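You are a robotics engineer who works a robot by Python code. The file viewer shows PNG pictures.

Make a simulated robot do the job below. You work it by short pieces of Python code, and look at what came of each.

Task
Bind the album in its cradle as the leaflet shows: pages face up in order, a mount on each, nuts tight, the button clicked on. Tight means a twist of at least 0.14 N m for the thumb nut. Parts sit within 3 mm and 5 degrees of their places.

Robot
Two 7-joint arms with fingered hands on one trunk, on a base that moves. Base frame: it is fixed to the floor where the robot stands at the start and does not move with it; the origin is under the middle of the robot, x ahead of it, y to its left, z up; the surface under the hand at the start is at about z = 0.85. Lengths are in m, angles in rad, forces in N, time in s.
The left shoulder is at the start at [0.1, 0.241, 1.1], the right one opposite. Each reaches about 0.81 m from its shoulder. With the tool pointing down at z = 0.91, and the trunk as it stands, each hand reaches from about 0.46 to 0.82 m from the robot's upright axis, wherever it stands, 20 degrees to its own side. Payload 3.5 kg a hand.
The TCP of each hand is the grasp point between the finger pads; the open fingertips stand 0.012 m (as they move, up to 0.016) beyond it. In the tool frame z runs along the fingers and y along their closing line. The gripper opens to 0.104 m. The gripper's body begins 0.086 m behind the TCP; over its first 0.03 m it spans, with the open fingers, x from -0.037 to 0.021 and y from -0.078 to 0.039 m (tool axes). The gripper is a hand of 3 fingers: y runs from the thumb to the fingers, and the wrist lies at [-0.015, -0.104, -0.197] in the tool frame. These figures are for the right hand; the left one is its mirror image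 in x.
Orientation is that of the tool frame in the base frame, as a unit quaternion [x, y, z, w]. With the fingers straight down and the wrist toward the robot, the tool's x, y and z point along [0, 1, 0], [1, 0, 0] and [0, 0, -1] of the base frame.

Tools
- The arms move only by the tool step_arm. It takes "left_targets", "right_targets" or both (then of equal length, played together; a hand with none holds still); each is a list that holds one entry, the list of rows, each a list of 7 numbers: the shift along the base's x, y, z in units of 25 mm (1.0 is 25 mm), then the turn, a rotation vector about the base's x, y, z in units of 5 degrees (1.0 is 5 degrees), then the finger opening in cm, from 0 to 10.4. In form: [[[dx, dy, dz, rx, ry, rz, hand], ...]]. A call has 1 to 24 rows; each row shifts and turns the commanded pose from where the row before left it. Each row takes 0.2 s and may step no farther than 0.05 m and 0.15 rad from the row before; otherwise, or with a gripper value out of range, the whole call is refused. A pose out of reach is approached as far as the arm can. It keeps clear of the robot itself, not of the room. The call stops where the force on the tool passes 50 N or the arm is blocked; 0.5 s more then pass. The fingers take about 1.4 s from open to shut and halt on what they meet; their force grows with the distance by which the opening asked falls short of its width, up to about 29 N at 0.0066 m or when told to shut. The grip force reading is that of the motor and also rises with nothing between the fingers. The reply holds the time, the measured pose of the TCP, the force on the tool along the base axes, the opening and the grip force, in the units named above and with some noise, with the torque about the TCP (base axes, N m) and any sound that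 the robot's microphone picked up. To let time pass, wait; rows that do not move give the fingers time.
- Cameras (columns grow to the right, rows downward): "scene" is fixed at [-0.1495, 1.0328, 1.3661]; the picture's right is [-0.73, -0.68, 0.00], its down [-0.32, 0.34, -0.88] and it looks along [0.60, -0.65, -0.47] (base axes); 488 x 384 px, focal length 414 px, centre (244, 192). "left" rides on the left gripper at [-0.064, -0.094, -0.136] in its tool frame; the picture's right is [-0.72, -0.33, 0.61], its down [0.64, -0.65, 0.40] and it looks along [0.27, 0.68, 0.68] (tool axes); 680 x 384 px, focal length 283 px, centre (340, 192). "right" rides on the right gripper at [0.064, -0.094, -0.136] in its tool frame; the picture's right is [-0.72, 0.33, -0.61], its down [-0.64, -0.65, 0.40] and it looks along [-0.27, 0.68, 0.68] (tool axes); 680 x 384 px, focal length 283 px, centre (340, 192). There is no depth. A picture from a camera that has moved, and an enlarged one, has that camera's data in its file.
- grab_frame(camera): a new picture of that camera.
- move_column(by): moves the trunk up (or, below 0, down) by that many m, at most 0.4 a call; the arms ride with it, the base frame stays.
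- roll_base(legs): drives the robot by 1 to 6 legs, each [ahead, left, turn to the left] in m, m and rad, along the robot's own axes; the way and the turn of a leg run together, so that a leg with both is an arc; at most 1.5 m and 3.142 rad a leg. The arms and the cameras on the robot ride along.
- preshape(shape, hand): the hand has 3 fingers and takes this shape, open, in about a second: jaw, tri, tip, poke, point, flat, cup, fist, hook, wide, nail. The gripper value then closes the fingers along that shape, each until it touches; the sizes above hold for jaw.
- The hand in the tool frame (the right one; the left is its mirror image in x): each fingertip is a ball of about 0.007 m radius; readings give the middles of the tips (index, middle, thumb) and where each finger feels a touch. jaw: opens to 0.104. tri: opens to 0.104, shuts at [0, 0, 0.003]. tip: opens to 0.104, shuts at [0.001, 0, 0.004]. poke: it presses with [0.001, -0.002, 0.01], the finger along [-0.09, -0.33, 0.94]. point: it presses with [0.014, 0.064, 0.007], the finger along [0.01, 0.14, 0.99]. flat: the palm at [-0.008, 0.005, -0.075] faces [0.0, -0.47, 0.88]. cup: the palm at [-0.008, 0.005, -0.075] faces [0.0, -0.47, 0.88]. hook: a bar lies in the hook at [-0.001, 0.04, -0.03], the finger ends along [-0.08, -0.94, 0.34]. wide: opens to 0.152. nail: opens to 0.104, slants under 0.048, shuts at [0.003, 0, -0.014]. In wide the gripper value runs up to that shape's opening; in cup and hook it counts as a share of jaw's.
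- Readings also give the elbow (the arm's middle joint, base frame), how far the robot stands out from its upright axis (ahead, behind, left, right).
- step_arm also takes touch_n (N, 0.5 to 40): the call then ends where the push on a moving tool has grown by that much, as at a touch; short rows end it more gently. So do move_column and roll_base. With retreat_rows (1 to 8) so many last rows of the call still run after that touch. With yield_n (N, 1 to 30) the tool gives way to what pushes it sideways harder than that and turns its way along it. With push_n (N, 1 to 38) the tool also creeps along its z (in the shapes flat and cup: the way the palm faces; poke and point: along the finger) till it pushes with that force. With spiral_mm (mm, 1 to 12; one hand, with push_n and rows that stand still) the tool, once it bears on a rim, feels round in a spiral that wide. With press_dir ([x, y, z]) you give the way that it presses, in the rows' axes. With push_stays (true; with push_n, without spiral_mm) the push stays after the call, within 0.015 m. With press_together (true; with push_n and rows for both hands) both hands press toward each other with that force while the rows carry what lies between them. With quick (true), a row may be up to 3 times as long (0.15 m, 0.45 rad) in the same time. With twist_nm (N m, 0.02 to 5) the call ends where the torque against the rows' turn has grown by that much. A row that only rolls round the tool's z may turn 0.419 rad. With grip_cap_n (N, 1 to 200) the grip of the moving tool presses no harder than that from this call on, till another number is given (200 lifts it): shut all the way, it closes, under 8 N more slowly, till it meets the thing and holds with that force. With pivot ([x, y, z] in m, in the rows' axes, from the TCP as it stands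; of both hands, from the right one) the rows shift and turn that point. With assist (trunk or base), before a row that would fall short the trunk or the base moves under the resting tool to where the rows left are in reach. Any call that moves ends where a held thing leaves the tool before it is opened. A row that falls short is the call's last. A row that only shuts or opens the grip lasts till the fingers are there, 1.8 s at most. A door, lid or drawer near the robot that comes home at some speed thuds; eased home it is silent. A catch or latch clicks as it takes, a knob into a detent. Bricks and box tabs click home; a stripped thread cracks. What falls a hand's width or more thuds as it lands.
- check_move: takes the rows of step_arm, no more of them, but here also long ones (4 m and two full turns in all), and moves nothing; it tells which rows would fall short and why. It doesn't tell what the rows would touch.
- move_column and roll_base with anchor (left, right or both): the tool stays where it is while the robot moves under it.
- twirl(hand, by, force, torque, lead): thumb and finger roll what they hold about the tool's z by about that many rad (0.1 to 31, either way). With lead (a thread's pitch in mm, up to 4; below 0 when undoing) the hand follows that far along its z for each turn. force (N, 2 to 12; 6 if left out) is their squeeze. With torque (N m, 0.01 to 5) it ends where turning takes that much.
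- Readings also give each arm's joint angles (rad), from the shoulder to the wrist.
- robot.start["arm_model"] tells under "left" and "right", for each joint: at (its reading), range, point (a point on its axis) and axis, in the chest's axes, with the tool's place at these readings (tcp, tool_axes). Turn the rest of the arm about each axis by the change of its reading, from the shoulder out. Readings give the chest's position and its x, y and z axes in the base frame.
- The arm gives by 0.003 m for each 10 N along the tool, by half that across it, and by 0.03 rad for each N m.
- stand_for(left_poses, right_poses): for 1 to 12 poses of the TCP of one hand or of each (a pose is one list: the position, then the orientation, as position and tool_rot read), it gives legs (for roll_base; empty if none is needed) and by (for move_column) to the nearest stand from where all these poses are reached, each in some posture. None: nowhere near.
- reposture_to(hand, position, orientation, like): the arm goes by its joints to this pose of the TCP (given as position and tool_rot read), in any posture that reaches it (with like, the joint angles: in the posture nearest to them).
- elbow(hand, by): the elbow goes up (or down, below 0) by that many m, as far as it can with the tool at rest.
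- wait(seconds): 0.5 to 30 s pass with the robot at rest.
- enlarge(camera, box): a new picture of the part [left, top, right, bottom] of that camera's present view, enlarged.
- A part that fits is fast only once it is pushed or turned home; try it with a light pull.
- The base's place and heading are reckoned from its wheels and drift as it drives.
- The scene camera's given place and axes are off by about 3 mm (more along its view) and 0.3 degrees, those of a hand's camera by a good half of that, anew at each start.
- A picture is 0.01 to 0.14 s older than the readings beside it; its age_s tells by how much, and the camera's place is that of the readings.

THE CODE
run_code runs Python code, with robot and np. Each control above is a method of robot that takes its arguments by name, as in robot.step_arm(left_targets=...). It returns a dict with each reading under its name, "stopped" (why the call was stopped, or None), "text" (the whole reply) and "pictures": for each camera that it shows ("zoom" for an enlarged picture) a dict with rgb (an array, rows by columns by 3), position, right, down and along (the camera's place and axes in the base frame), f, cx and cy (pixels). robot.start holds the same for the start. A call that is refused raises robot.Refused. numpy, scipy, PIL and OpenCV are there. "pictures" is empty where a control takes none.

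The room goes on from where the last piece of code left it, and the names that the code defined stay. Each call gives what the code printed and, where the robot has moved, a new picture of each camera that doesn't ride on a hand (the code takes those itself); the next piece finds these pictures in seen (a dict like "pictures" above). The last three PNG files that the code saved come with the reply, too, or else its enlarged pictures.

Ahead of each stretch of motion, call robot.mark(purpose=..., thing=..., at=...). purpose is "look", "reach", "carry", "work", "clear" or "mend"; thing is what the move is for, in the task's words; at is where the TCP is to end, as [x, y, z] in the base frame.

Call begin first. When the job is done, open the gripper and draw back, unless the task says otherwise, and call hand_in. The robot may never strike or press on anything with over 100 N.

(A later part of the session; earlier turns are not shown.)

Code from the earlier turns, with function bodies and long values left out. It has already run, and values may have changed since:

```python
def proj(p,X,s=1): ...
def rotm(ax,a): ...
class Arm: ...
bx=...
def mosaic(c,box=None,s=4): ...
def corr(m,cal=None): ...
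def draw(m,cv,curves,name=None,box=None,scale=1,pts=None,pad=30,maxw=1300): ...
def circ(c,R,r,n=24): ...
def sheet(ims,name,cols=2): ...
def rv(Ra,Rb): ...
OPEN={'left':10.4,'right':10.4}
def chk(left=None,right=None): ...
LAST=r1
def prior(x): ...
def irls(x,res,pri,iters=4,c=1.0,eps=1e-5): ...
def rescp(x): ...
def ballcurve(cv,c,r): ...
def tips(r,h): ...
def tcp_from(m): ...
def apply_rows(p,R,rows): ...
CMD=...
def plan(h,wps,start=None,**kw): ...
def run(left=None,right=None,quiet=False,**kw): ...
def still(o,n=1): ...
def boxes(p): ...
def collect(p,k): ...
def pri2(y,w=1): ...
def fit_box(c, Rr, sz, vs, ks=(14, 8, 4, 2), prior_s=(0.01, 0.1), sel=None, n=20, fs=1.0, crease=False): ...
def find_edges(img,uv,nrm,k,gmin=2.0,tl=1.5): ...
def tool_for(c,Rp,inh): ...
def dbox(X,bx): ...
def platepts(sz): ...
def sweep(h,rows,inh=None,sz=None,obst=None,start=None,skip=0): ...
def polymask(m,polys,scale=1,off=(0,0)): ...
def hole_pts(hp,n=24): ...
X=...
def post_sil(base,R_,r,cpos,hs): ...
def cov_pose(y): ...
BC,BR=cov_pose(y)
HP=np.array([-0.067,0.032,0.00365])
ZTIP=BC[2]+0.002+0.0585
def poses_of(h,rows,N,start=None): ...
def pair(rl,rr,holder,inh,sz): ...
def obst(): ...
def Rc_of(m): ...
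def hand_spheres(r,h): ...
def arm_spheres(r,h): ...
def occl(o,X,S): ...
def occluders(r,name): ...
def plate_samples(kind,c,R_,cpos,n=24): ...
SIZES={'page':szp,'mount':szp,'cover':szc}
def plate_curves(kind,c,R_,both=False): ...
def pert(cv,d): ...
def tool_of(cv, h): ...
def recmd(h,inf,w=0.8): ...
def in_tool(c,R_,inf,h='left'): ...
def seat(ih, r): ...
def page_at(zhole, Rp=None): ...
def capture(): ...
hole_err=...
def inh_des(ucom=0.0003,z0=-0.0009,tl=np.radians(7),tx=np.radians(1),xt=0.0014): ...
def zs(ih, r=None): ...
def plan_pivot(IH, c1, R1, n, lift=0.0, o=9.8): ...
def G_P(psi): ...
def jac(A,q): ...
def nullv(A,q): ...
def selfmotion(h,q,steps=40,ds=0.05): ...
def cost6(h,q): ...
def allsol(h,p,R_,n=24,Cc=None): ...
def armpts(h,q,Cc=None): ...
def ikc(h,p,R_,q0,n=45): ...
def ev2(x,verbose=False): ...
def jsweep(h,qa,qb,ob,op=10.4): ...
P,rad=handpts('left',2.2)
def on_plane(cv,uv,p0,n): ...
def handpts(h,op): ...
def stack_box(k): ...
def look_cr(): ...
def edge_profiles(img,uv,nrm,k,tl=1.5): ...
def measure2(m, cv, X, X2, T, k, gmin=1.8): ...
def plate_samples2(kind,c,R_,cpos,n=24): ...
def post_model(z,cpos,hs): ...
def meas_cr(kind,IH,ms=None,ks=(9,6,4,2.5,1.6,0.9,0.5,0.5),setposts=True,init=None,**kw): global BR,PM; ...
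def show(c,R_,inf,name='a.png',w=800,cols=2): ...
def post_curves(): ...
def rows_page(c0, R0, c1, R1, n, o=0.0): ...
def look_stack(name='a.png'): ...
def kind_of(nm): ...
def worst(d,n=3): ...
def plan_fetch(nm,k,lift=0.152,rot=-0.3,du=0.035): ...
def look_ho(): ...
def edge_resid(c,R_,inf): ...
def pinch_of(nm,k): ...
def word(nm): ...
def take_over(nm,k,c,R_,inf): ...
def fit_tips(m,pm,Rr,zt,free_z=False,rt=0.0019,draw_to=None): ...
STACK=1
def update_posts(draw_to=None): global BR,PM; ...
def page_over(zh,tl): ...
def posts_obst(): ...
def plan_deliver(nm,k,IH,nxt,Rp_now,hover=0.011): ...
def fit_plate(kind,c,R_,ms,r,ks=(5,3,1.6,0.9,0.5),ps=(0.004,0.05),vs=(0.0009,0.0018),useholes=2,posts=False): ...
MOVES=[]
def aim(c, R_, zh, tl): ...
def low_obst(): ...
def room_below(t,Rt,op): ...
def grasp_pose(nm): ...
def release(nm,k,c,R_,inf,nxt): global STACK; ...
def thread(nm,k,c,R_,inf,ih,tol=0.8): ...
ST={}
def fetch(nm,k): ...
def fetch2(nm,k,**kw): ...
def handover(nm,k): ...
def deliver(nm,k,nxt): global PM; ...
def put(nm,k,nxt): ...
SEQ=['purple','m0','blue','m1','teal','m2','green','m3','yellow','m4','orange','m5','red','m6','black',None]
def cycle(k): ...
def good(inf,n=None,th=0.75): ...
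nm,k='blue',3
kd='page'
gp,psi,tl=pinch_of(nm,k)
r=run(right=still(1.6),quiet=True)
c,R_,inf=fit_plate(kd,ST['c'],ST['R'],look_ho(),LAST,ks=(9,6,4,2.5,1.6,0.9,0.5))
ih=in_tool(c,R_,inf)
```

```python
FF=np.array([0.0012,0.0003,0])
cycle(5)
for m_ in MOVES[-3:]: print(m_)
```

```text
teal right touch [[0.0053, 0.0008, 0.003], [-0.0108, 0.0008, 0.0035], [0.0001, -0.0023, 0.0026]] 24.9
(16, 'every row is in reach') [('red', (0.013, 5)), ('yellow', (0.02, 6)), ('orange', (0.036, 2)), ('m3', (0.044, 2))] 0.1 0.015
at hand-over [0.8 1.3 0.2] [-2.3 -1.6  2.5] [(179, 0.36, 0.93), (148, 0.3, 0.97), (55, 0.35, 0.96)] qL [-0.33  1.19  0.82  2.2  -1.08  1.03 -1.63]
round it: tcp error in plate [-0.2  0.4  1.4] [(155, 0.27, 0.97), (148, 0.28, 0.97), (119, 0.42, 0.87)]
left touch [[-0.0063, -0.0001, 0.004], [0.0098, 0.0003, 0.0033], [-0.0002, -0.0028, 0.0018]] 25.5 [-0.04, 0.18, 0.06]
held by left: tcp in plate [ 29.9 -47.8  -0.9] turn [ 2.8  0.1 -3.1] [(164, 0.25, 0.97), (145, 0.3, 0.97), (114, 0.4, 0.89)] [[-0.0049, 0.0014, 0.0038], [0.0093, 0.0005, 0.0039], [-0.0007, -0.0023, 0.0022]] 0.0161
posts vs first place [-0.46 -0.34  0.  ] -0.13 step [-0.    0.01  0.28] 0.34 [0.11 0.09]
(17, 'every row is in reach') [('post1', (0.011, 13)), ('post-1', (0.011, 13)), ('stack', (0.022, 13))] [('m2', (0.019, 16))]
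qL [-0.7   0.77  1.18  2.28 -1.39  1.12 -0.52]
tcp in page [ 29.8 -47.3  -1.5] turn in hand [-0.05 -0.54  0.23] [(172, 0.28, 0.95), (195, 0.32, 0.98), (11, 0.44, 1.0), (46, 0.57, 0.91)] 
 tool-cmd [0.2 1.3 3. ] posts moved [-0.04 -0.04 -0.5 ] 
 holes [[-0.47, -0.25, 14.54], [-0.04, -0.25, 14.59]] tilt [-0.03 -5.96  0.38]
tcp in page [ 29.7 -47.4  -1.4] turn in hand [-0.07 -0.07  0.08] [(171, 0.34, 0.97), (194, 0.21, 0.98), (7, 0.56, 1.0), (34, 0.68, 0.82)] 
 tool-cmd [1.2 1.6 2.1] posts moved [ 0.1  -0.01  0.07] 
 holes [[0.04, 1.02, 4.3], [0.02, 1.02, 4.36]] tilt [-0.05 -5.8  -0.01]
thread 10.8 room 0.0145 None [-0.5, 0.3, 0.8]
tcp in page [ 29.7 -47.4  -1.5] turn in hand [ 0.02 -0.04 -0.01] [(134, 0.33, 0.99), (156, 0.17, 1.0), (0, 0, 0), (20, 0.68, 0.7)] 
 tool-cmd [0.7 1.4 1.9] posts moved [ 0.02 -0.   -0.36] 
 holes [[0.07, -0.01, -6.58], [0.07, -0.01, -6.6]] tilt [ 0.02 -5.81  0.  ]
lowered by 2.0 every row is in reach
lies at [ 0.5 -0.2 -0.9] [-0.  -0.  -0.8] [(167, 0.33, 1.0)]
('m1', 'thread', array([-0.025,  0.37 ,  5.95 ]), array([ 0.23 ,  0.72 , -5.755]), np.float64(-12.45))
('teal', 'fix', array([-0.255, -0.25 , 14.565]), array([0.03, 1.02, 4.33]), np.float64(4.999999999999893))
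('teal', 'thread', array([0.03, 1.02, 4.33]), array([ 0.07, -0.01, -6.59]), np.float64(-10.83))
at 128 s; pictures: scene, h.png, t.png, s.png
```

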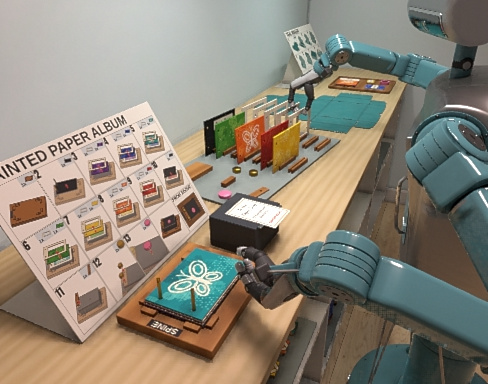

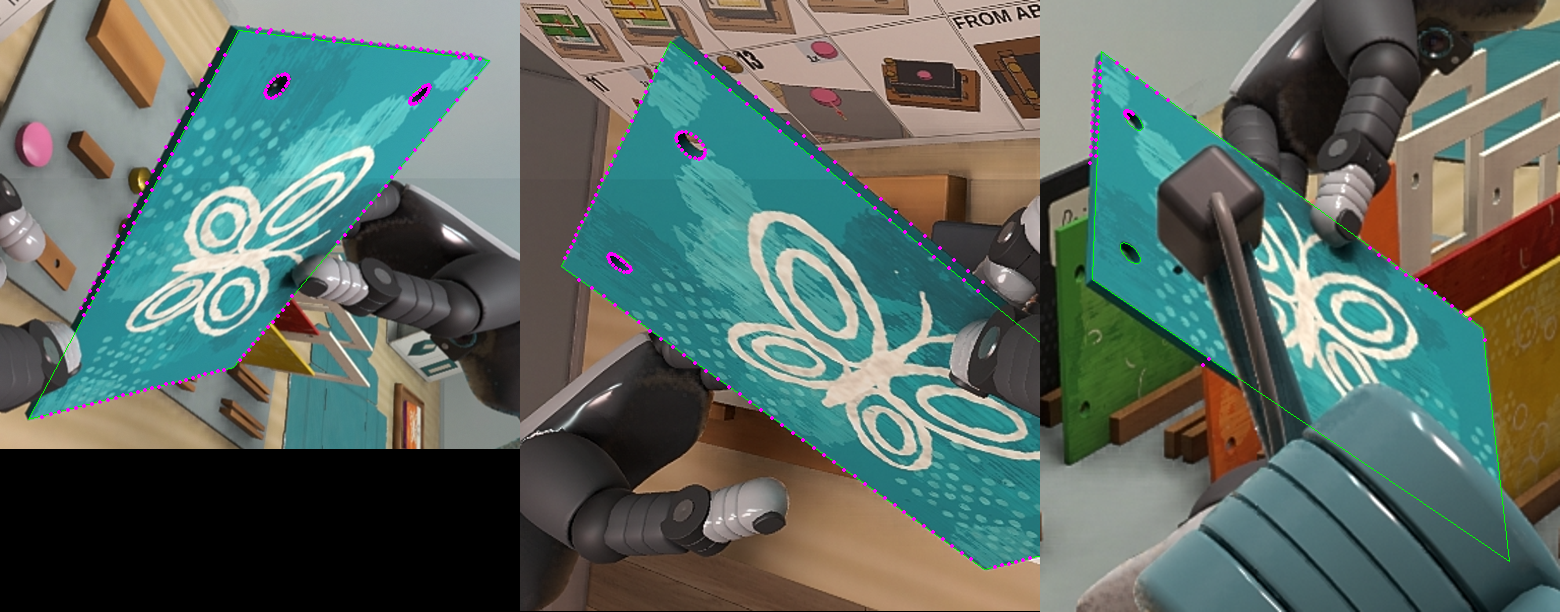

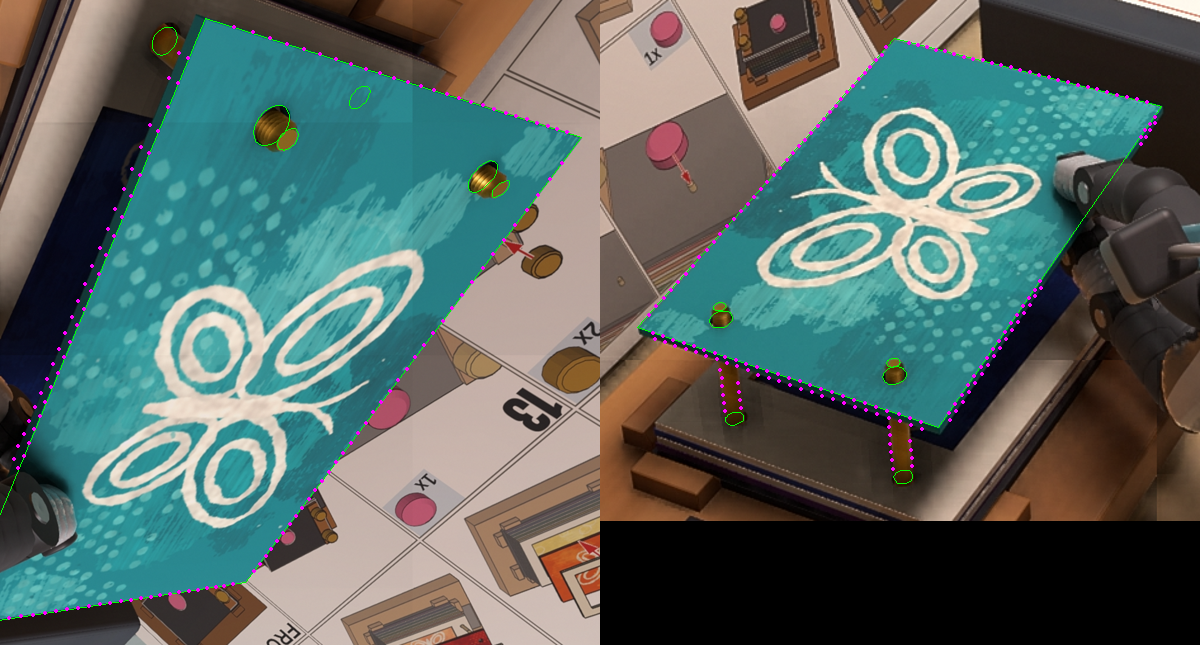

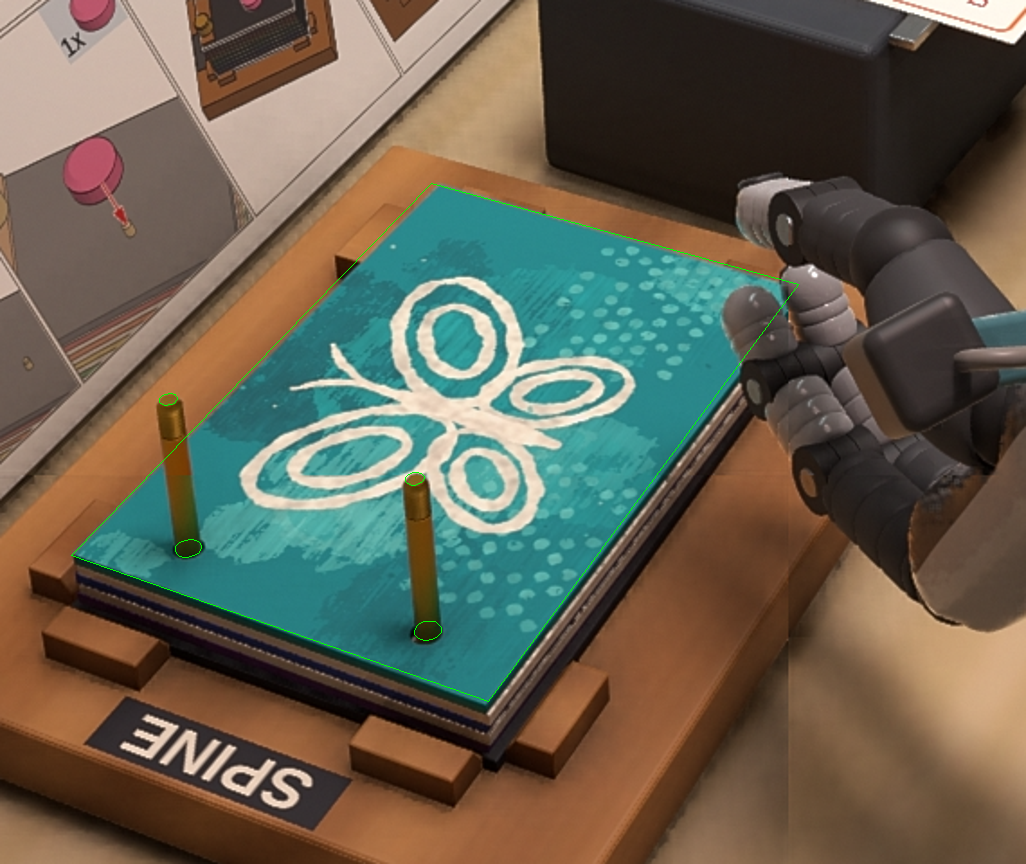

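```python
print({k:(np.array(v).shape) for k,v in HP.items()} if isinstance(HP,dict) else HP)
S0=STACK
for k in range(5,16):
    nm=SEQ[k-1];gp,psi,tl=pinch_of(nm,k);IHk=(G_P(psi).T@(-gp),G_P(psi).T)
    STACK=k-1
    t,Rt=tool_for(*page_over(ZTIP+0.005,tl),IHk)
    print(k,nm,'room',room_below(t,Rt,0.0),room_below(t,Rt,1.2),'tcp z',round(t[2],4),'stack top',round(BC[2]+0.002+0.003*STACK,4))
STACK=S0
```

```text
[-0.067   0.032   0.0037]
5 teal room 0.0175 0.015 tcp z 0.9502 stack top 0.8886
6 m2 room 0.018000000000000002 0.0145 tcp z 0.9487 stack top 0.8916
7 green room 0.0115 0.009000000000000001 tcp z 0.9502 stack top 0.8946
8 m3 room 0.012 0.0085 tcp z 0.9487 stack top 0.8976
9 yellow room 0.0055 0.003 tcp z 0.9502 stack top 0.9006
10 m4 room 0.006 0.0025 tcp z 0.9487 stack top 0.9036
11 orange room 0.0 0.0 tcp z 0.9502 stack top 0.9066
12 m5 room 0.002 0.0 tcp z 0.9513 stack top 0.9096
13 red room 0.0 0.0 tcp z 0.9527 stack top 0.9126
14 m6 room 0.0 0.0 tcp z 0.9541 stack top 0.9156
15 black room 0.0 0.0 tcp z 0.9574 stack top 0.9186
at 128 s; pictures: none, as the robot has not moved
```

```python
fetch('m2',6);handover('m2',6)
HO6=ST['inf']
def hand_circles(t,Rt,cv,op=0.0,h='left'):
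    P,rad=handpts(h,op);X=t+P@Rt.T;out=[]
    for x,r_ in list(zip(X,rad))[:15]:
        d=x-cv['position'];d/=np.linalg.norm(d);a=np.cross(d,[0,0,1]);a/=np.linalg.norm(a);b=np.cross(d,a)
        out.append(circ(x,np.c_[a,b,d],r_))
    return out
t,Rt=tool_of(HO6['cvs'][0],'left')
ims=[draw(m,cv,hand_circles(t,Rt,cv),scale=4,pad=20,maxw=800) for m,cv in zip(HO6['ms'],HO6['cvs'])]
sheet(ims[1:],'f.png',cols=2)
print(LAST['left_fingertips'])
```

```text
m2 right touch [[0.005, 0.0012, 0.0039], [-0.0111, 0.0005, 0.0024], [0.0003, -0.0017, 0.0025]] 25.8
(18, 'every row is in reach') [('red', (0.026, 3)), ('yellow', (0.032, 7)), ('m3', (0.041, 3))] 0.108 0.018
at hand-over [-0.2 -1.3  1.2] [-3.6  1.9  0.9] [(268, 0.35, 0.95), (225, 0.33, 0.99), (153, 0.32, 0.96)] qL [-0.31  1.05  0.82  2.25 -1.14  0.98 -1.54]
round it: tcp error in plate [ 0.6 -0.8  1.2] [(250, 0.3, 0.96), (227, 0.34, 1.0), (178, 0.38, 0.97)]
left touch [[-0.0068, 0.0, 0.0043], [0.0101, -0.0014, 0.0028], [0.0002, -0.0032, 0.002]] 25.2 [0.17, 0.01, -0.02]
held by left: tcp in plate [ 15.5 -51.6  -2.3] turn [ 1.7 -0.4  1.7] [(255, 0.34, 0.97), (215, 0.34, 0.98), (172, 0.44, 0.96)] [[-0.0062, -0.0008, 0.0041], [0.0085, -0.0003, 0.0033], [-0.001, -0.0043, 0.0036]] 0.0174
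[[-0.0075, 0.0029, 0.0044], [0.0088, 0.0041, 0.0032], [0.0003, -0.0073, 0.0028]]
at 137 s; pictures: scene, h.png, f.png
```

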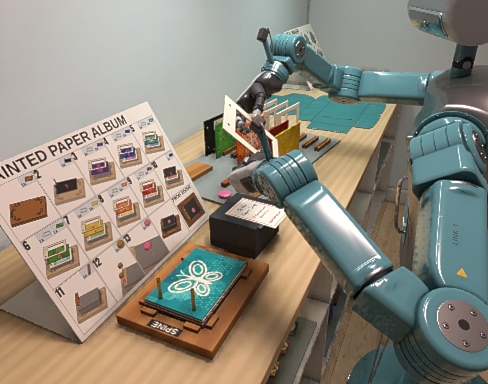

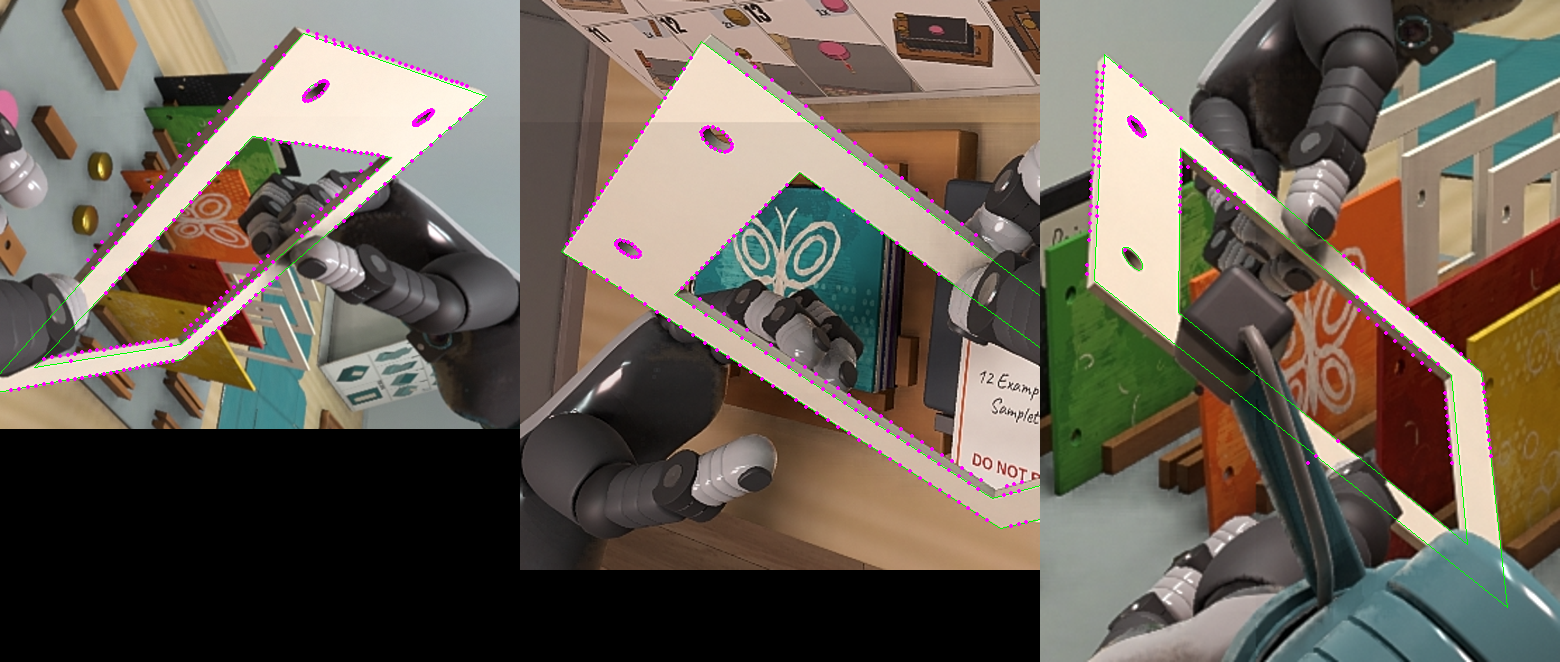

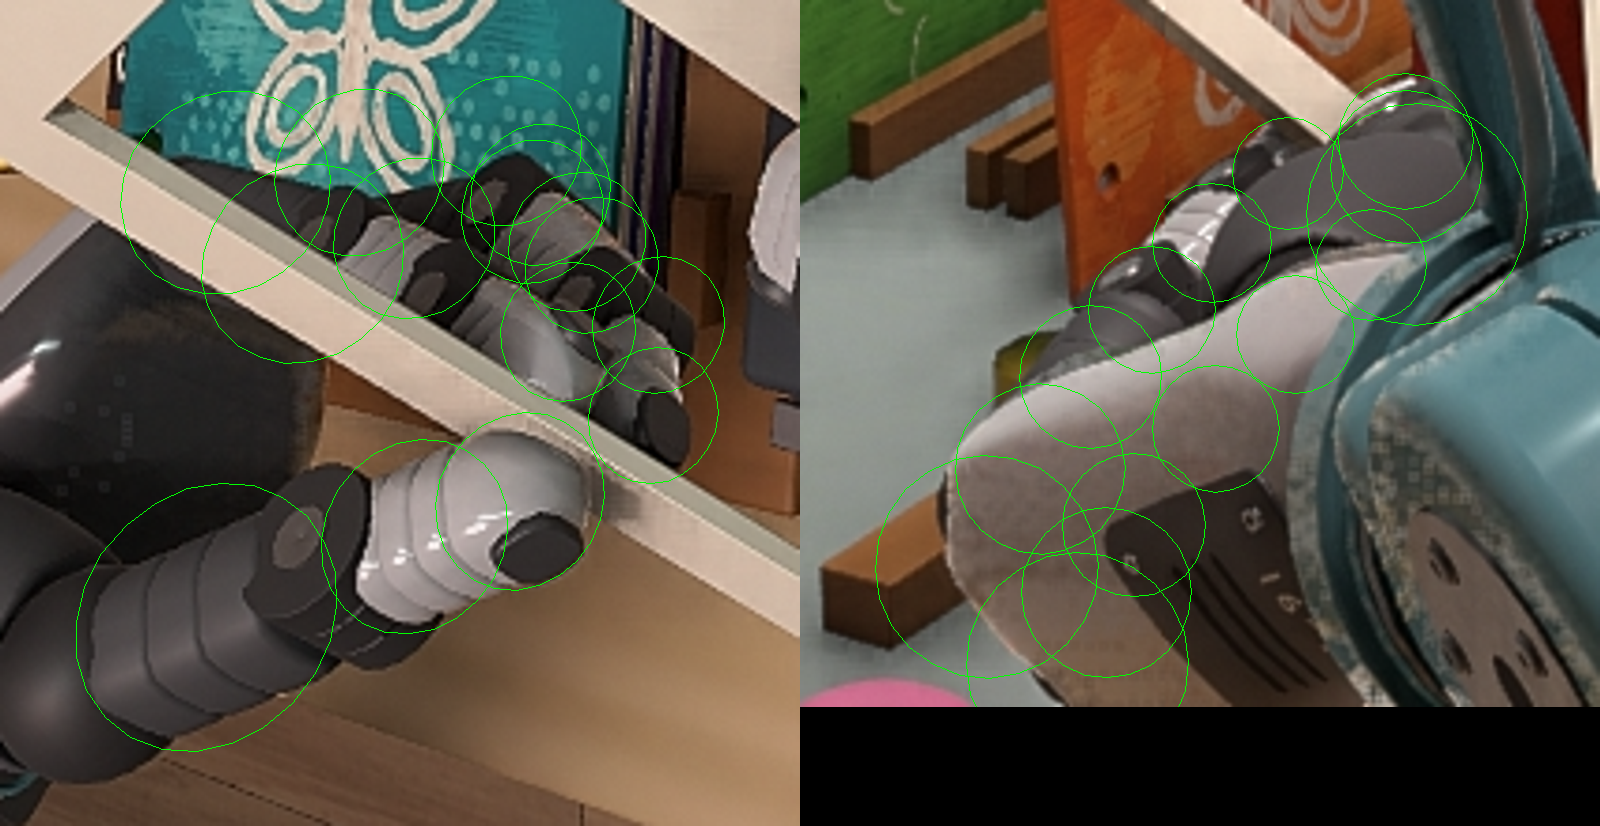

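```python
t,Rt=tool_of(HO6['cvs'][0],'left')
for cv in HO6['cvs']: print(cv['name'],np.round(Rt.T@(cv['position']-t),3))
mR=mosaic('right',[60,130,230,322],6);cvR=dict(HO6['cvs'][1]);cvR.update(f=mR['f'],cx=mR['cx'],cy=mR['cy'],rgb=mR['rgb'])
P,rad=handpts('left',0.0);X=t+P@Rt.T
print(np.round(np.c_[P*1000,proj(cvR,X)])[:15],mR['rgb'].shape)
tips=t+np.array(LAST['left_fingertips'])@Rt.T
allp=proj(cvR,X[:15]);bx=[allp[:,0].min()-80,allp[:,1].min()-80,allp[:,0].max()+80,allp[:,1].max()+80];print(bx)
im=draw(mR,cvR,[x[None] for x in tips],'f.png',box=bx,scale=2.5);print(im.size)
```

```text
left [-0.063 -0.092 -0.133]
right [-0.155 -0.101  0.191]
scene [-0.146 -0.343 -0.732]
Traceback (most recent call last):
  File "code88", line 3, in <module>
    mR=mosaic('right',[60,130,230,322],6);cvR=dict(HO6['cvs'][1]);cvR.update(f=mR['f'],cx=mR['cx'],cy=mR['cy'],rgb=mR['rgb'])
  File "code14", line 8, in mosaic
    nx=int(np.ceil((x1-x0)/tw));ny=int(np.ceil((y1-y0)/th))
                   ~~~~~~~^~~
TypeError: unsupported operand type(s) for /: 'int' and 'NoneType'
at 137 s; pictures: none, as the robot has not moved
```

```python
mR=mosaic('right',[60,130,230,322],4);cvR=dict(HO6['cvs'][1]);cvR.update(f=mR['f'],cx=mR['cx'],cy=mR['cy'],rgb=mR['rgb'])
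P,rad=handpts('left',0.0);X=t+P@Rt.T
print(np.round(np.c_[P*1000,proj(cvR,X)])[:15],mR['rgb'].shape)
tips=t+np.array(LAST['left_fingertips'])@Rt.T
allp=proj(cvR,X[:15]);bx=[int(v) for v in[allp[:,0].min()-80,allp[:,1].min()-80,allp[:,0].max()+80,allp[:,1].max()+80]];print(bx)
im=draw(mR,cvR,[x[None] for x in tips],'f.png',box=bx,scale=2.5);print(im.size)
```

```text
[[ -6.   8.   4. 862. 627.]
 [ -6.  21.  -2. 867. 580.]
 [ -6.  29. -13. 848. 555.]
 [ -6.  37. -24. 830. 532.]
 [ -6.  36. -52. 752. 543.]
 [ -6.  36. -80. 682. 553.]
 [ 11.   8.   4. 907. 671.]
 [ 11.  21.  -2. 910. 623.]
 [ 11.  31. -19. 875. 592.]
 [ 11.  41. -36. 843. 564.]
 [ 11.  38. -58. 781. 578.]
 [ 11.  36. -80. 723. 591.]
 [ -0.  -8.   2. 837. 716.]
 [ -0. -12. -12. 782. 735.]
 [ -0. -22. -40. 673. 776.]] (768, 680, 3)
[592, 451, 989, 856]
(980, 1000)
at 137 s; pictures: f.png
```

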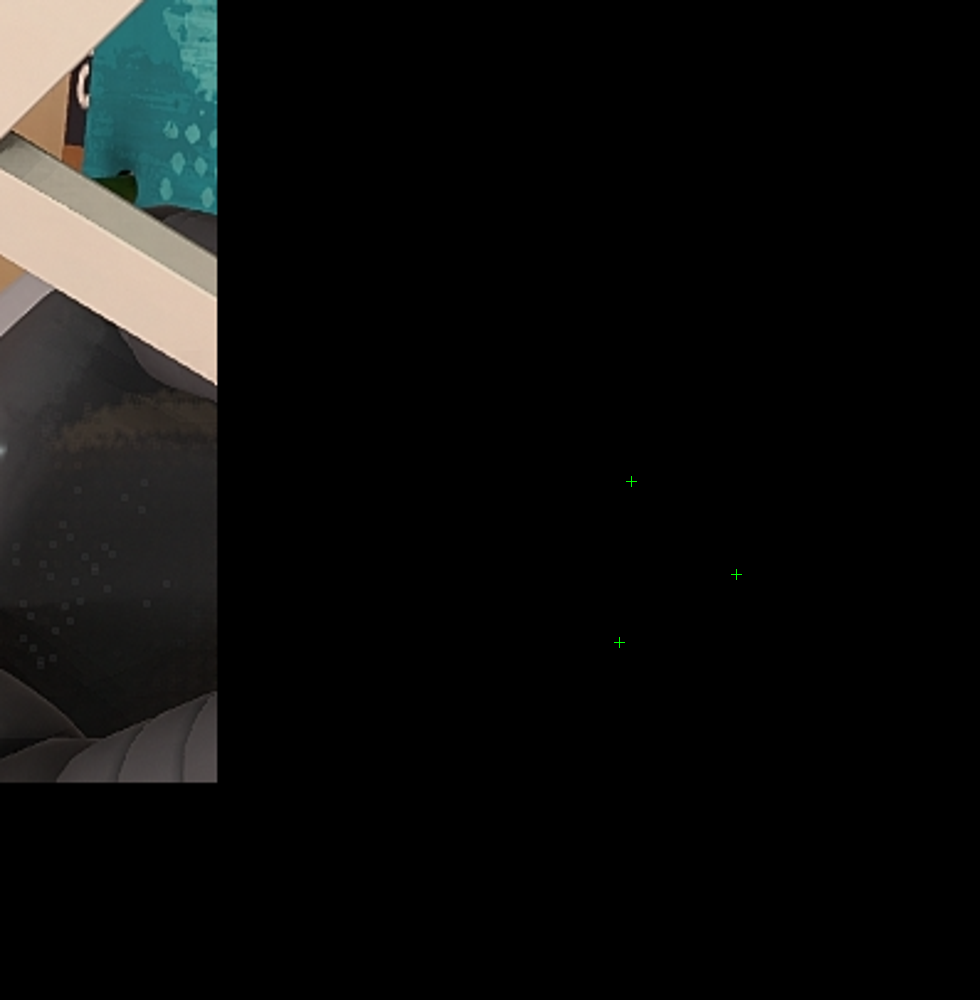

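```python
mR=mosaic('right',[190,220,360,316],4);cvR=dict(HO6['cvs'][1]);cvR.update(f=mR['f'],cx=mR['cx'],cy=mR['cy'],rgb=mR['rgb'])
mL=mosaic('left',[340,96,510,384],4);cvL=dict(HO6['cvs'][0]);cvL.update(f=mL['f'],cx=mL['cx'],cy=mL['cy'],rgb=mL['rgb'])
print(np.round(proj(cvR,tips)),np.round(proj(cvL,tips)))
imR=draw(mR,cvR,[x[None] for x in tips],'f.png',box=[100,0,500,384],scale=2.5);print(imR.size)
allp=proj(cvL,X[:15]);print(allp.min(0),allp.max(0))
imL=draw(mL,cvL,[x[None] for x in tips],'g.png',box=[0,0,680,1152],scale=1);print(imL.size)
```

```text
[[328. 286.]
 [371. 324.]
 [323. 351.]] [[ 91. 573.]
 [  7. 628.]
 [ 73. 655.]]
(1000, 960)
[-489.7887  175.8406] [ 74.3062 668.1786]
(590, 1000)
at 137 s; pictures: f.png, g.png
```

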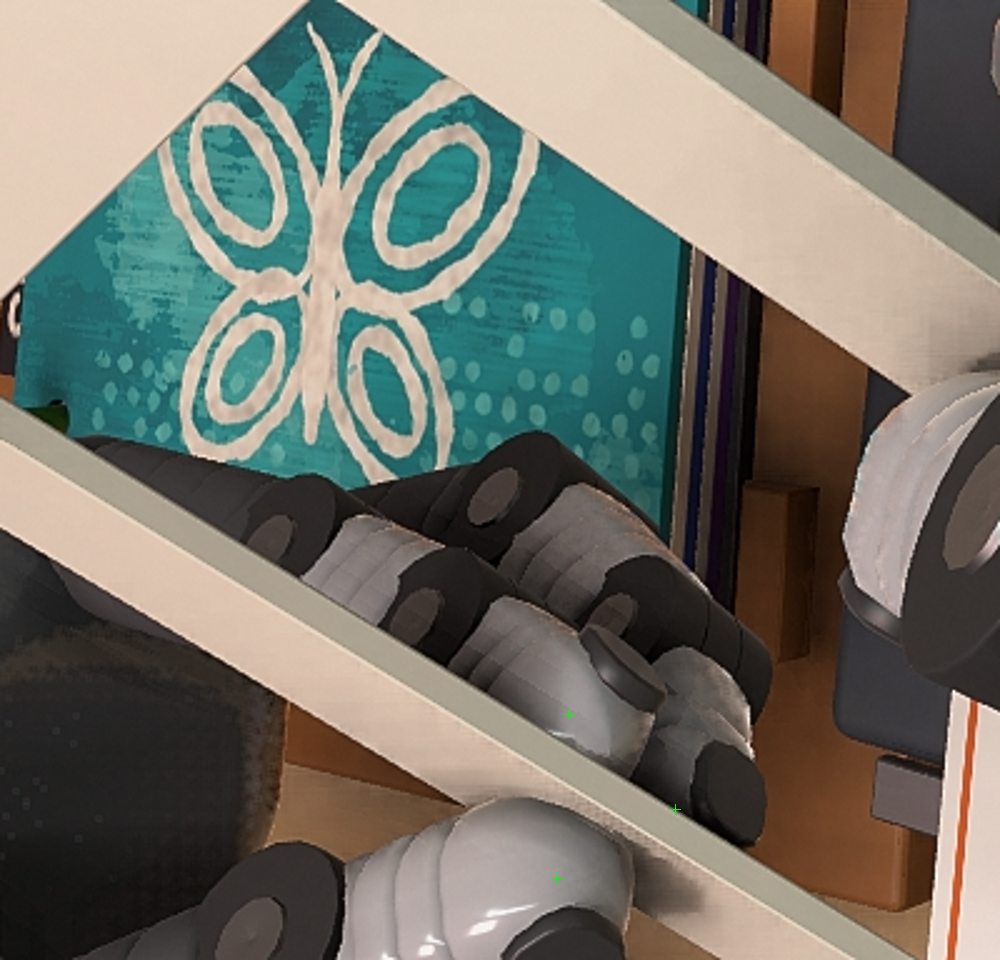

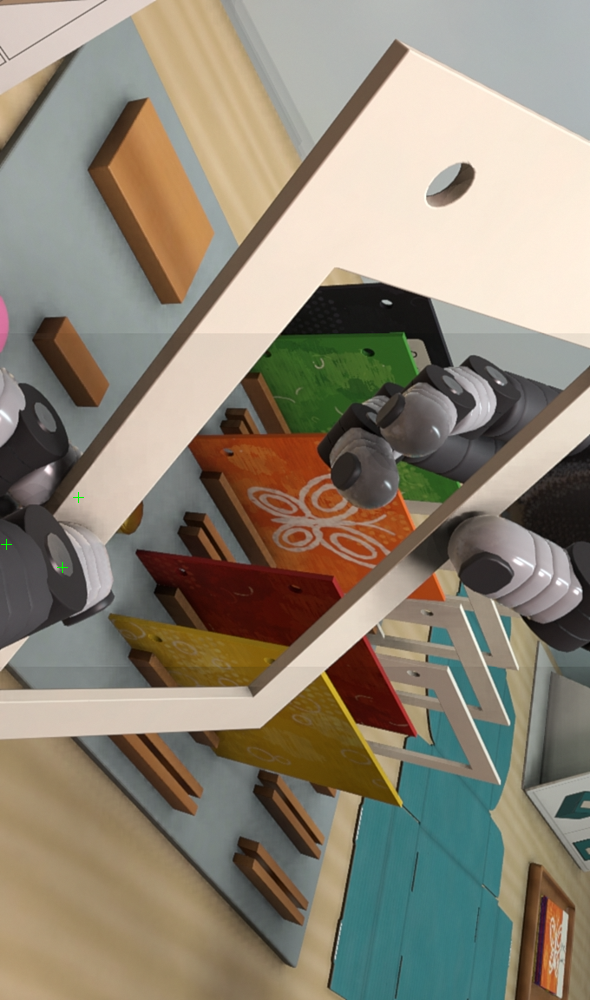

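```python
def onx(cv,px,x):
    o=Rt.T@(cv['position']-t);d=Rt.T@(cv['along']+cv['right']*(px[0]-cv['cx'])/cv['f']+cv['down']*(px[1]-cv['cy'])/cv['f']);return o+d*(x-o[0])/d[0]
f2=lambda a,b:(100+a/2.5,b/2.5)
for x in(-0.012,-0.014,-0.016):
    print('x',x,'index DIP R',np.round(onx(cvR,f2(418,615),x)*1000,1),'L',np.round(onx(cvL,(42/0.868,415/0.868),x)*1000,1),'index PIP',np.round(onx(cvR,f2(272,540),x)*1000,1))
for x in(0.004,0.002,0.0):
    print('x',x,'middle DIP',np.round(onx(cvR,f2(612,615),x)*1000,1),'PIP',np.round(onx(cvR,f2(494,496),x)*1000,1))
imL=draw(mL,cvL,[x[None] for x in tips],'g.png',box=[0,350,250,750],scale=2.5)
```

```text
x -0.012 index DIP R [-12.   11.  -15.9] L [-12.   14.9  -5.1] index PIP [-12.   21.3 -43.6]
x -0.014 index DIP R [-14.    9.5 -13. ] L [-14.   10.7 -10.1] index PIP [-14.   19.6 -40.4]
x -0.016 index DIP R [-16.    7.9 -10.1] L [-16.    6.4 -15.2] index PIP [-16.   17.9 -37.1]
x 0.004 middle DIP [  4.   21.6 -11.1] PIP [  4.   37.5 -37.4]
x 0.002 middle DIP [ 2.  20.  -8.6] PIP [  2.   35.7 -34.5]
x 0.0 middle DIP [ 0.  18.5 -6.1] PIP [  0.   34.  -31.6]
at 137 s; pictures: g.png
```

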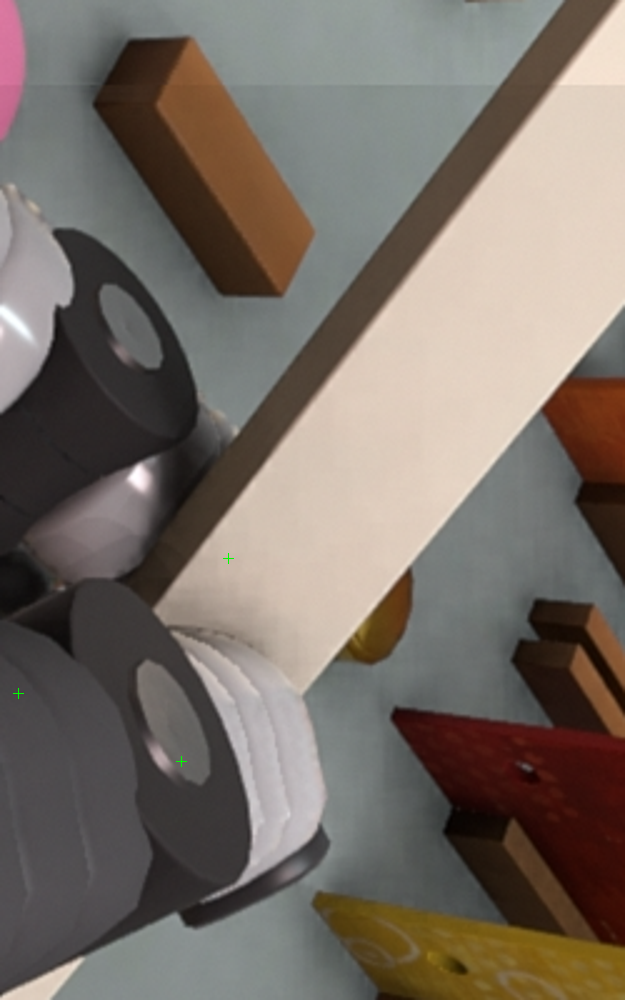

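```python
def fingpts(y0):
    P=[]
    for x,J in((-0.0068,[(y0,0.004,0.007),(y0+0.006,-0.012,0.0078),(y0+0.016,-0.039,0.009),(0.032,-0.08,0.013)]),(0.0102,[(y0,0.0035,0.007),(y0+0.016,-0.0086,0.0078),(y0+0.032,-0.035,0.009),(0.037,-0.08,0.013)])):
        J=np.array(J)
        for a,b in zip(J[:-1],J[1:]):
            for s in np.linspace(0,1,7): q=a+(b-a)*s;P.append([x,q[0],q[1],q[2]])
    P0,r0=handpts('left',0.0);P=np.vstack([np.array(P),np.c_[P0,r0][12:]]);return P[:,:3],P[:,3]
def room_below(t,Rt,op,yp=None):
    if yp is None: yp=ST['IH'][0][1] if False else (Rt.T@(ST['c']+ST['R']@(-ST['IH'][1].T@ST['IH'][0]*[1,1,0])-t))[1] if False else plate_y()
    P,rad=fingpts(yp+0.006 if op==0 else op/200+0.0075);X=t+P@Rt.T
    for d in np.arange(-0.01,0.06,0.0005):
        if min((dbox(X-[0,0,d],b)-rad).min() for b in low_obst().values())<0.0015: return d
    return 0.06
def plate_y(ih=None):
    ih=ih or ST['IH'];g=-ih[1].T@ih[0];return float((ih[0]+ih[1]@(g*[1,1,0]))[1])
def room_below(t,Rt,op,yp=None):
    if yp is None: yp=plate_y()
    P,rad=fingpts(yp+0.006 if op==0 else op/200+0.0075);X=t+P@Rt.T
    for d in np.arange(-0.01,0.06,0.0005):
        if min((dbox(X-[0,0,d],b)-rad).min() for b in low_obst().values())<0.0015: return d
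    return 0.06
print('plate y',plate_y())
S0=STACK
for k in range(6,16):
    nm=SEQ[k-1];gp,psi,tl=pinch_of(nm,k);IHk=(G_P(psi).T@(-gp),G_P(psi).T)
    STACK=k-1
    t_,Rt_=tool_for(*page_over(ZTIP+0.005,tl),IHk)
    print(k,nm,'room',round(room_below(t_,Rt_,0.0,0)*1000,1),round(room_below(t_,Rt_,0.8,0)*1000,1),round(room_below(t_,Rt_,1.2,0)*1000,1),'tcp z',round(t_[2],4),'stack top',round(BC[2]+0.002+0.003*STACK,4))
STACK=S0
```

```text
plate y -0.0022878415433943374
6 m2 room 28.0 22.5 20.5 tcp z 0.9487 stack top 0.8916
7 green room 26.5 21.0 19.0 tcp z 0.9502 stack top 0.8946
8 m3 room 22.5 17.5 15.5 tcp z 0.9487 stack top 0.8976
9 yellow room 20.5 15.0 13.0 tcp z 0.9502 stack top 0.9006
10 m4 room 16.5 11.5 9.5 tcp z 0.9487 stack top 0.9036
11 orange room 14.5 9.0 7.0 tcp z 0.9502 stack top 0.9066
12 m5 room 13.5 8.0 6.0 tcp z 0.9513 stack top 0.9096
13 red room 11.0 5.5 3.5 tcp z 0.9527 stack top 0.9126
14 m6 room 10.5 5.0 3.0 tcp z 0.9541 stack top 0.9156
15 black room 11.5 6.0 4.0 tcp z 0.9574 stack top 0.9186
at 137 s; pictures: none, as the robot has not moved
```

```python
def release(nm,k,c,R_,inf,nxt):
    global STACK
    op=1.2 if k<9 else 1.0
    he=hole_err(c,R_);assert np.hypot(he[:,0],he[:,1]).max()<1.5 and he[:,2].max()<-1.0,'not threaded'
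    t,Rt=tool_of(inf['cvs'][0],'left');room=room_below(t,Rt,op)
    spine=(c+R_@[-SIZES[kind_of(nm)][0]/2,0,-0.002])[2]-(BC[2]+0.002+0.003*STACK)-0.003
    d=max(0,min(room,spine));p0,R0=CMD['left'];back=-R0[:,2];n=int(np.ceil(d/0.007)) if d>0.0025 else 0
    rl=[[0,0,-d/n/0.025,0,0,0,0.0] for i in range(n)];p1=p0-[0,0,d if n else 0];OPEN['left']=op
    up=max(0,-room)
    rl+=[[0,0,0,0,0,0,op]]+[[0,0,up/0.025,0,0,0,op]] if up<0.002 else [[0,0,0.4*up/0.025,0,0,0,op],[0,0,0.6*up/0.025,0,0,0,op]]
    p1=p1+[0,0,up]
    pe=p1+back*0.04+[0,0,0.022];rl+=plan('left',[(p1+back*0.024+[0,0,0.0015],R0),(pe,R0)],start=(p1,R0),v=0.02)
    rr=None
    if nxt:
        pg,Rg,g=grasp_pose(nxt);rr=plan('right',[(pg,Rg)],v=0.01)
    robot.mark(purpose='clear',thing=word(nm),at=list(map(float,pe)))
    print('lowered by',round(d*1000,1),'up',round(up*1000,1),chk(left=rl,right=rr)[1])
    r=run(left=rl,right=rr,quiet=True);assert not r['stopped']
    STACK+=1
    m=mosaic('scene',[122,192,300,384],4);zc=BC[2]+0.002+0.003*(STACK-1)+SIZES[kind_of(nm)][2]/2
    c,R_,inf=fit_plate(kind_of(nm),*page_at(zc),[m],LAST,ks=(3,2,1.2,0.7),ps=(0.002,0.02),useholes=0)
    print('lies at',np.round(BR.T@(c-page_at(zc)[0])*1000,1),np.round(np.degrees(BR.T@rv(BR,R_)),1),inf['stats'])
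    draw(m,corr(m),plate_curves(kind_of(nm),*page_at(zc))[:1]+post_curves(),'s.png',box=[50,120,620,600],scale=1.8)
deliver('m2',6,'green');put('m2',6,'green')
for m_ in MOVES[-3:]: print(m_)
```

```text
posts vs first place [-0.49 -0.38  0.  ] -0.16 step [-0.03 -0.05 -0.5 ] 0.46 [0.12 0.1 ]
(15, 'every row is in reach') [('post1', (0.011, 14)), ('post-1', (0.011, 14)), ('stack', (0.019, 13))] [('black', (0.016, 14))]
qL [-0.72  0.7   1.2   2.33 -1.46  1.09 -0.34]
tcp in page [ 15.3 -51.9  -2. ] turn in hand [ 0.49  0.78 -1.03] [(280, 0.4, 0.91), (335, 0.25, 0.99), (14, 0.17, 0.86), (41, 0.65, 0.93)] 
 tool-cmd [-1.8  0.2  0.5] posts moved [-0.14 -0.   -0.11] 
 holes [[2.01, 0.09, 9.84], [1.15, 0.1, 9.68]] tilt [ 0.09 -7.12 -0.78]
tcp in page [ 15.3 -51.9  -2. ] turn in hand [ 0.01  0.01 -0.  ] [(279, 0.4, 0.91), (336, 0.26, 0.98), (11, 0.15, 1.0), (34, 0.64, 0.94)] 
 tool-cmd [-2.   0.5  1.2] posts moved [-0.13  0.   -0.19] 
 holes [[-0.02, -0.18, 6.01], [0.08, -0.18, 5.84]] tilt [ 0.16 -7.    0.08]
thread 12.4 room 0.031500000000000035 None [0.2, -0.3, -1.0]
tcp in page [ 15.4 -51.9  -2.1] turn in hand [-0.01  0.02 -0.58] [(227, 0.35, 0.95), (291, 0.2, 0.98), (4, 0.48, 1.0), (18, 0.44, 1.0)] 
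 tool-cmd [-0.6  0.1  1.8] posts moved [-0.03  0.13  0.79] 
 holes [[0.46, 0.9, -6.85], [0.7, 0.9, -6.77]] tilt [-0.06 -7.52  0.22]
lowered by 10.5 up 0 every row is in reach
lies at [-7.3 -4.4  5.7] [ 1.4  0.1 -0.4] [(212, 0.63, 0.7)]
('teal', 'thread', array([0.03, 1.02, 4.33]), array([ 0.07, -0.01, -6.59]), np.float64(-10.83))
('m2', 'fix', array([1.58 , 0.095, 9.76 ]), array([ 0.03 , -0.18 ,  5.925]), np.float64(4.999999999999893))
('m2', 'thread', array([ 0.03 , -0.18 ,  5.925]), array([ 0.58,  0.9 , -6.81]), np.float64(-12.424999999999999))
at 144 s; pictures: scene, t.png, s.png
```

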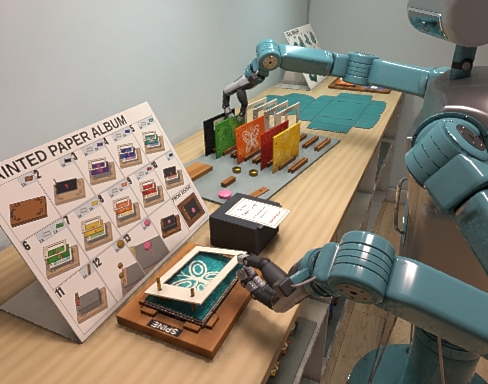

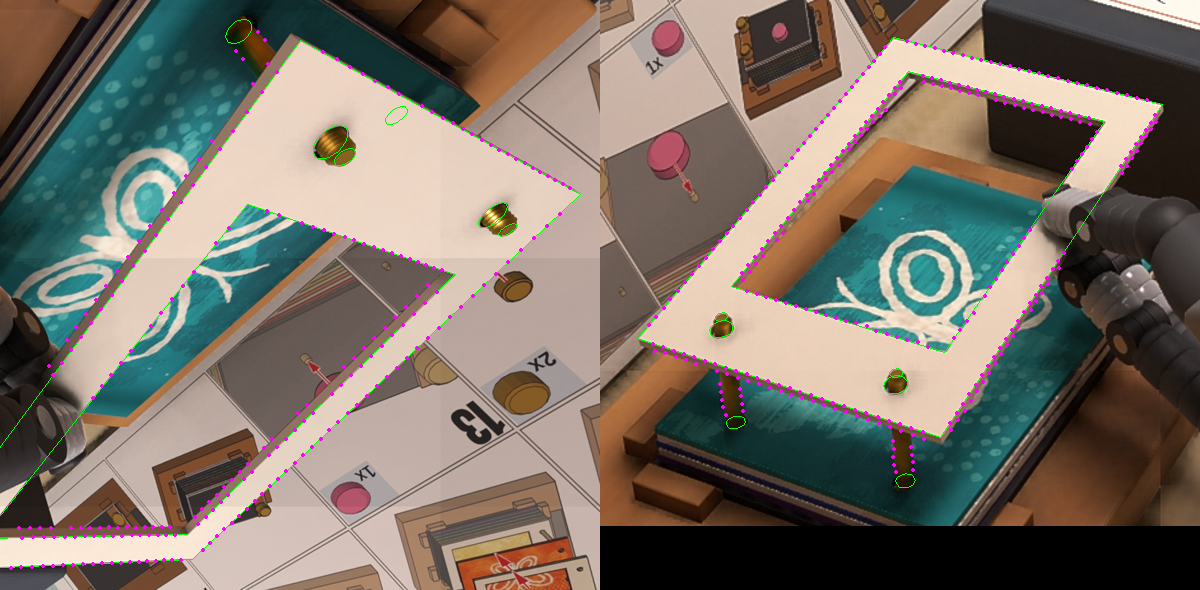

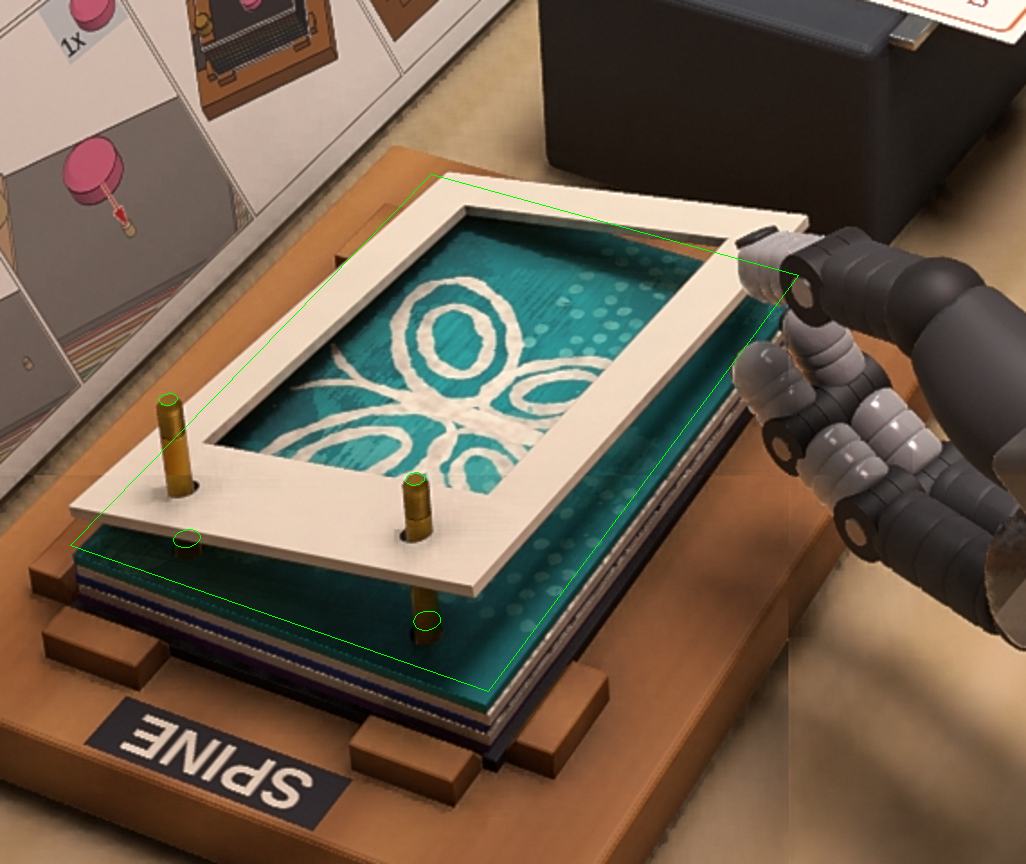

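```python
ms=look_cr()
c0,R0_=page_at(ZTIP-0.022,rotm(BR[:,1],0.06)@rotm(BR[:,0],-0.19)@BR)
c,R_,inf=fit_plate('mount',c0,R0_,ms,LAST,ks=(12,9,6,4,2.5,1.6,0.9,0.5),useholes=0)
show(c,R_,inf,'t.png',w=700)
print(inf['stats'],hole_err(c,R_),np.degrees(BR.T@rv(BR,R_)))
top=BC[2]+0.002+0.003*5
for u in(-0.08,-0.04,0.015,0.08):
    print(u,[np.round((c+R_@[u,w,-0.0015])[2]-top,4) for w in(-0.055,0.055)])
print('tcp in cradle',BR.T@(CMD['left'][0]-BC),CMD['left'][0][2]-top)
JAM=(c,R_)
```

```text
[(252, 0.29, 0.96), (303, 0.15, 0.99)] [[  0.33  -0.63 -27.43]
 [ -0.76   0.34 -16.38]] [-9.9089  3.4895 -1.2784]
-0.08 [np.float64(0.0304), np.float64(0.0114)]
-0.04 [np.float64(0.028), np.float64(0.009)]
0.015 [np.float64(0.0248), np.float64(0.0058)]
0.08 [np.float64(0.021), np.float64(0.002)]
tcp in cradle [ 0.0022 -0.0883  0.0719] 0.054930581094444375
at 144 s; pictures: t.png
```

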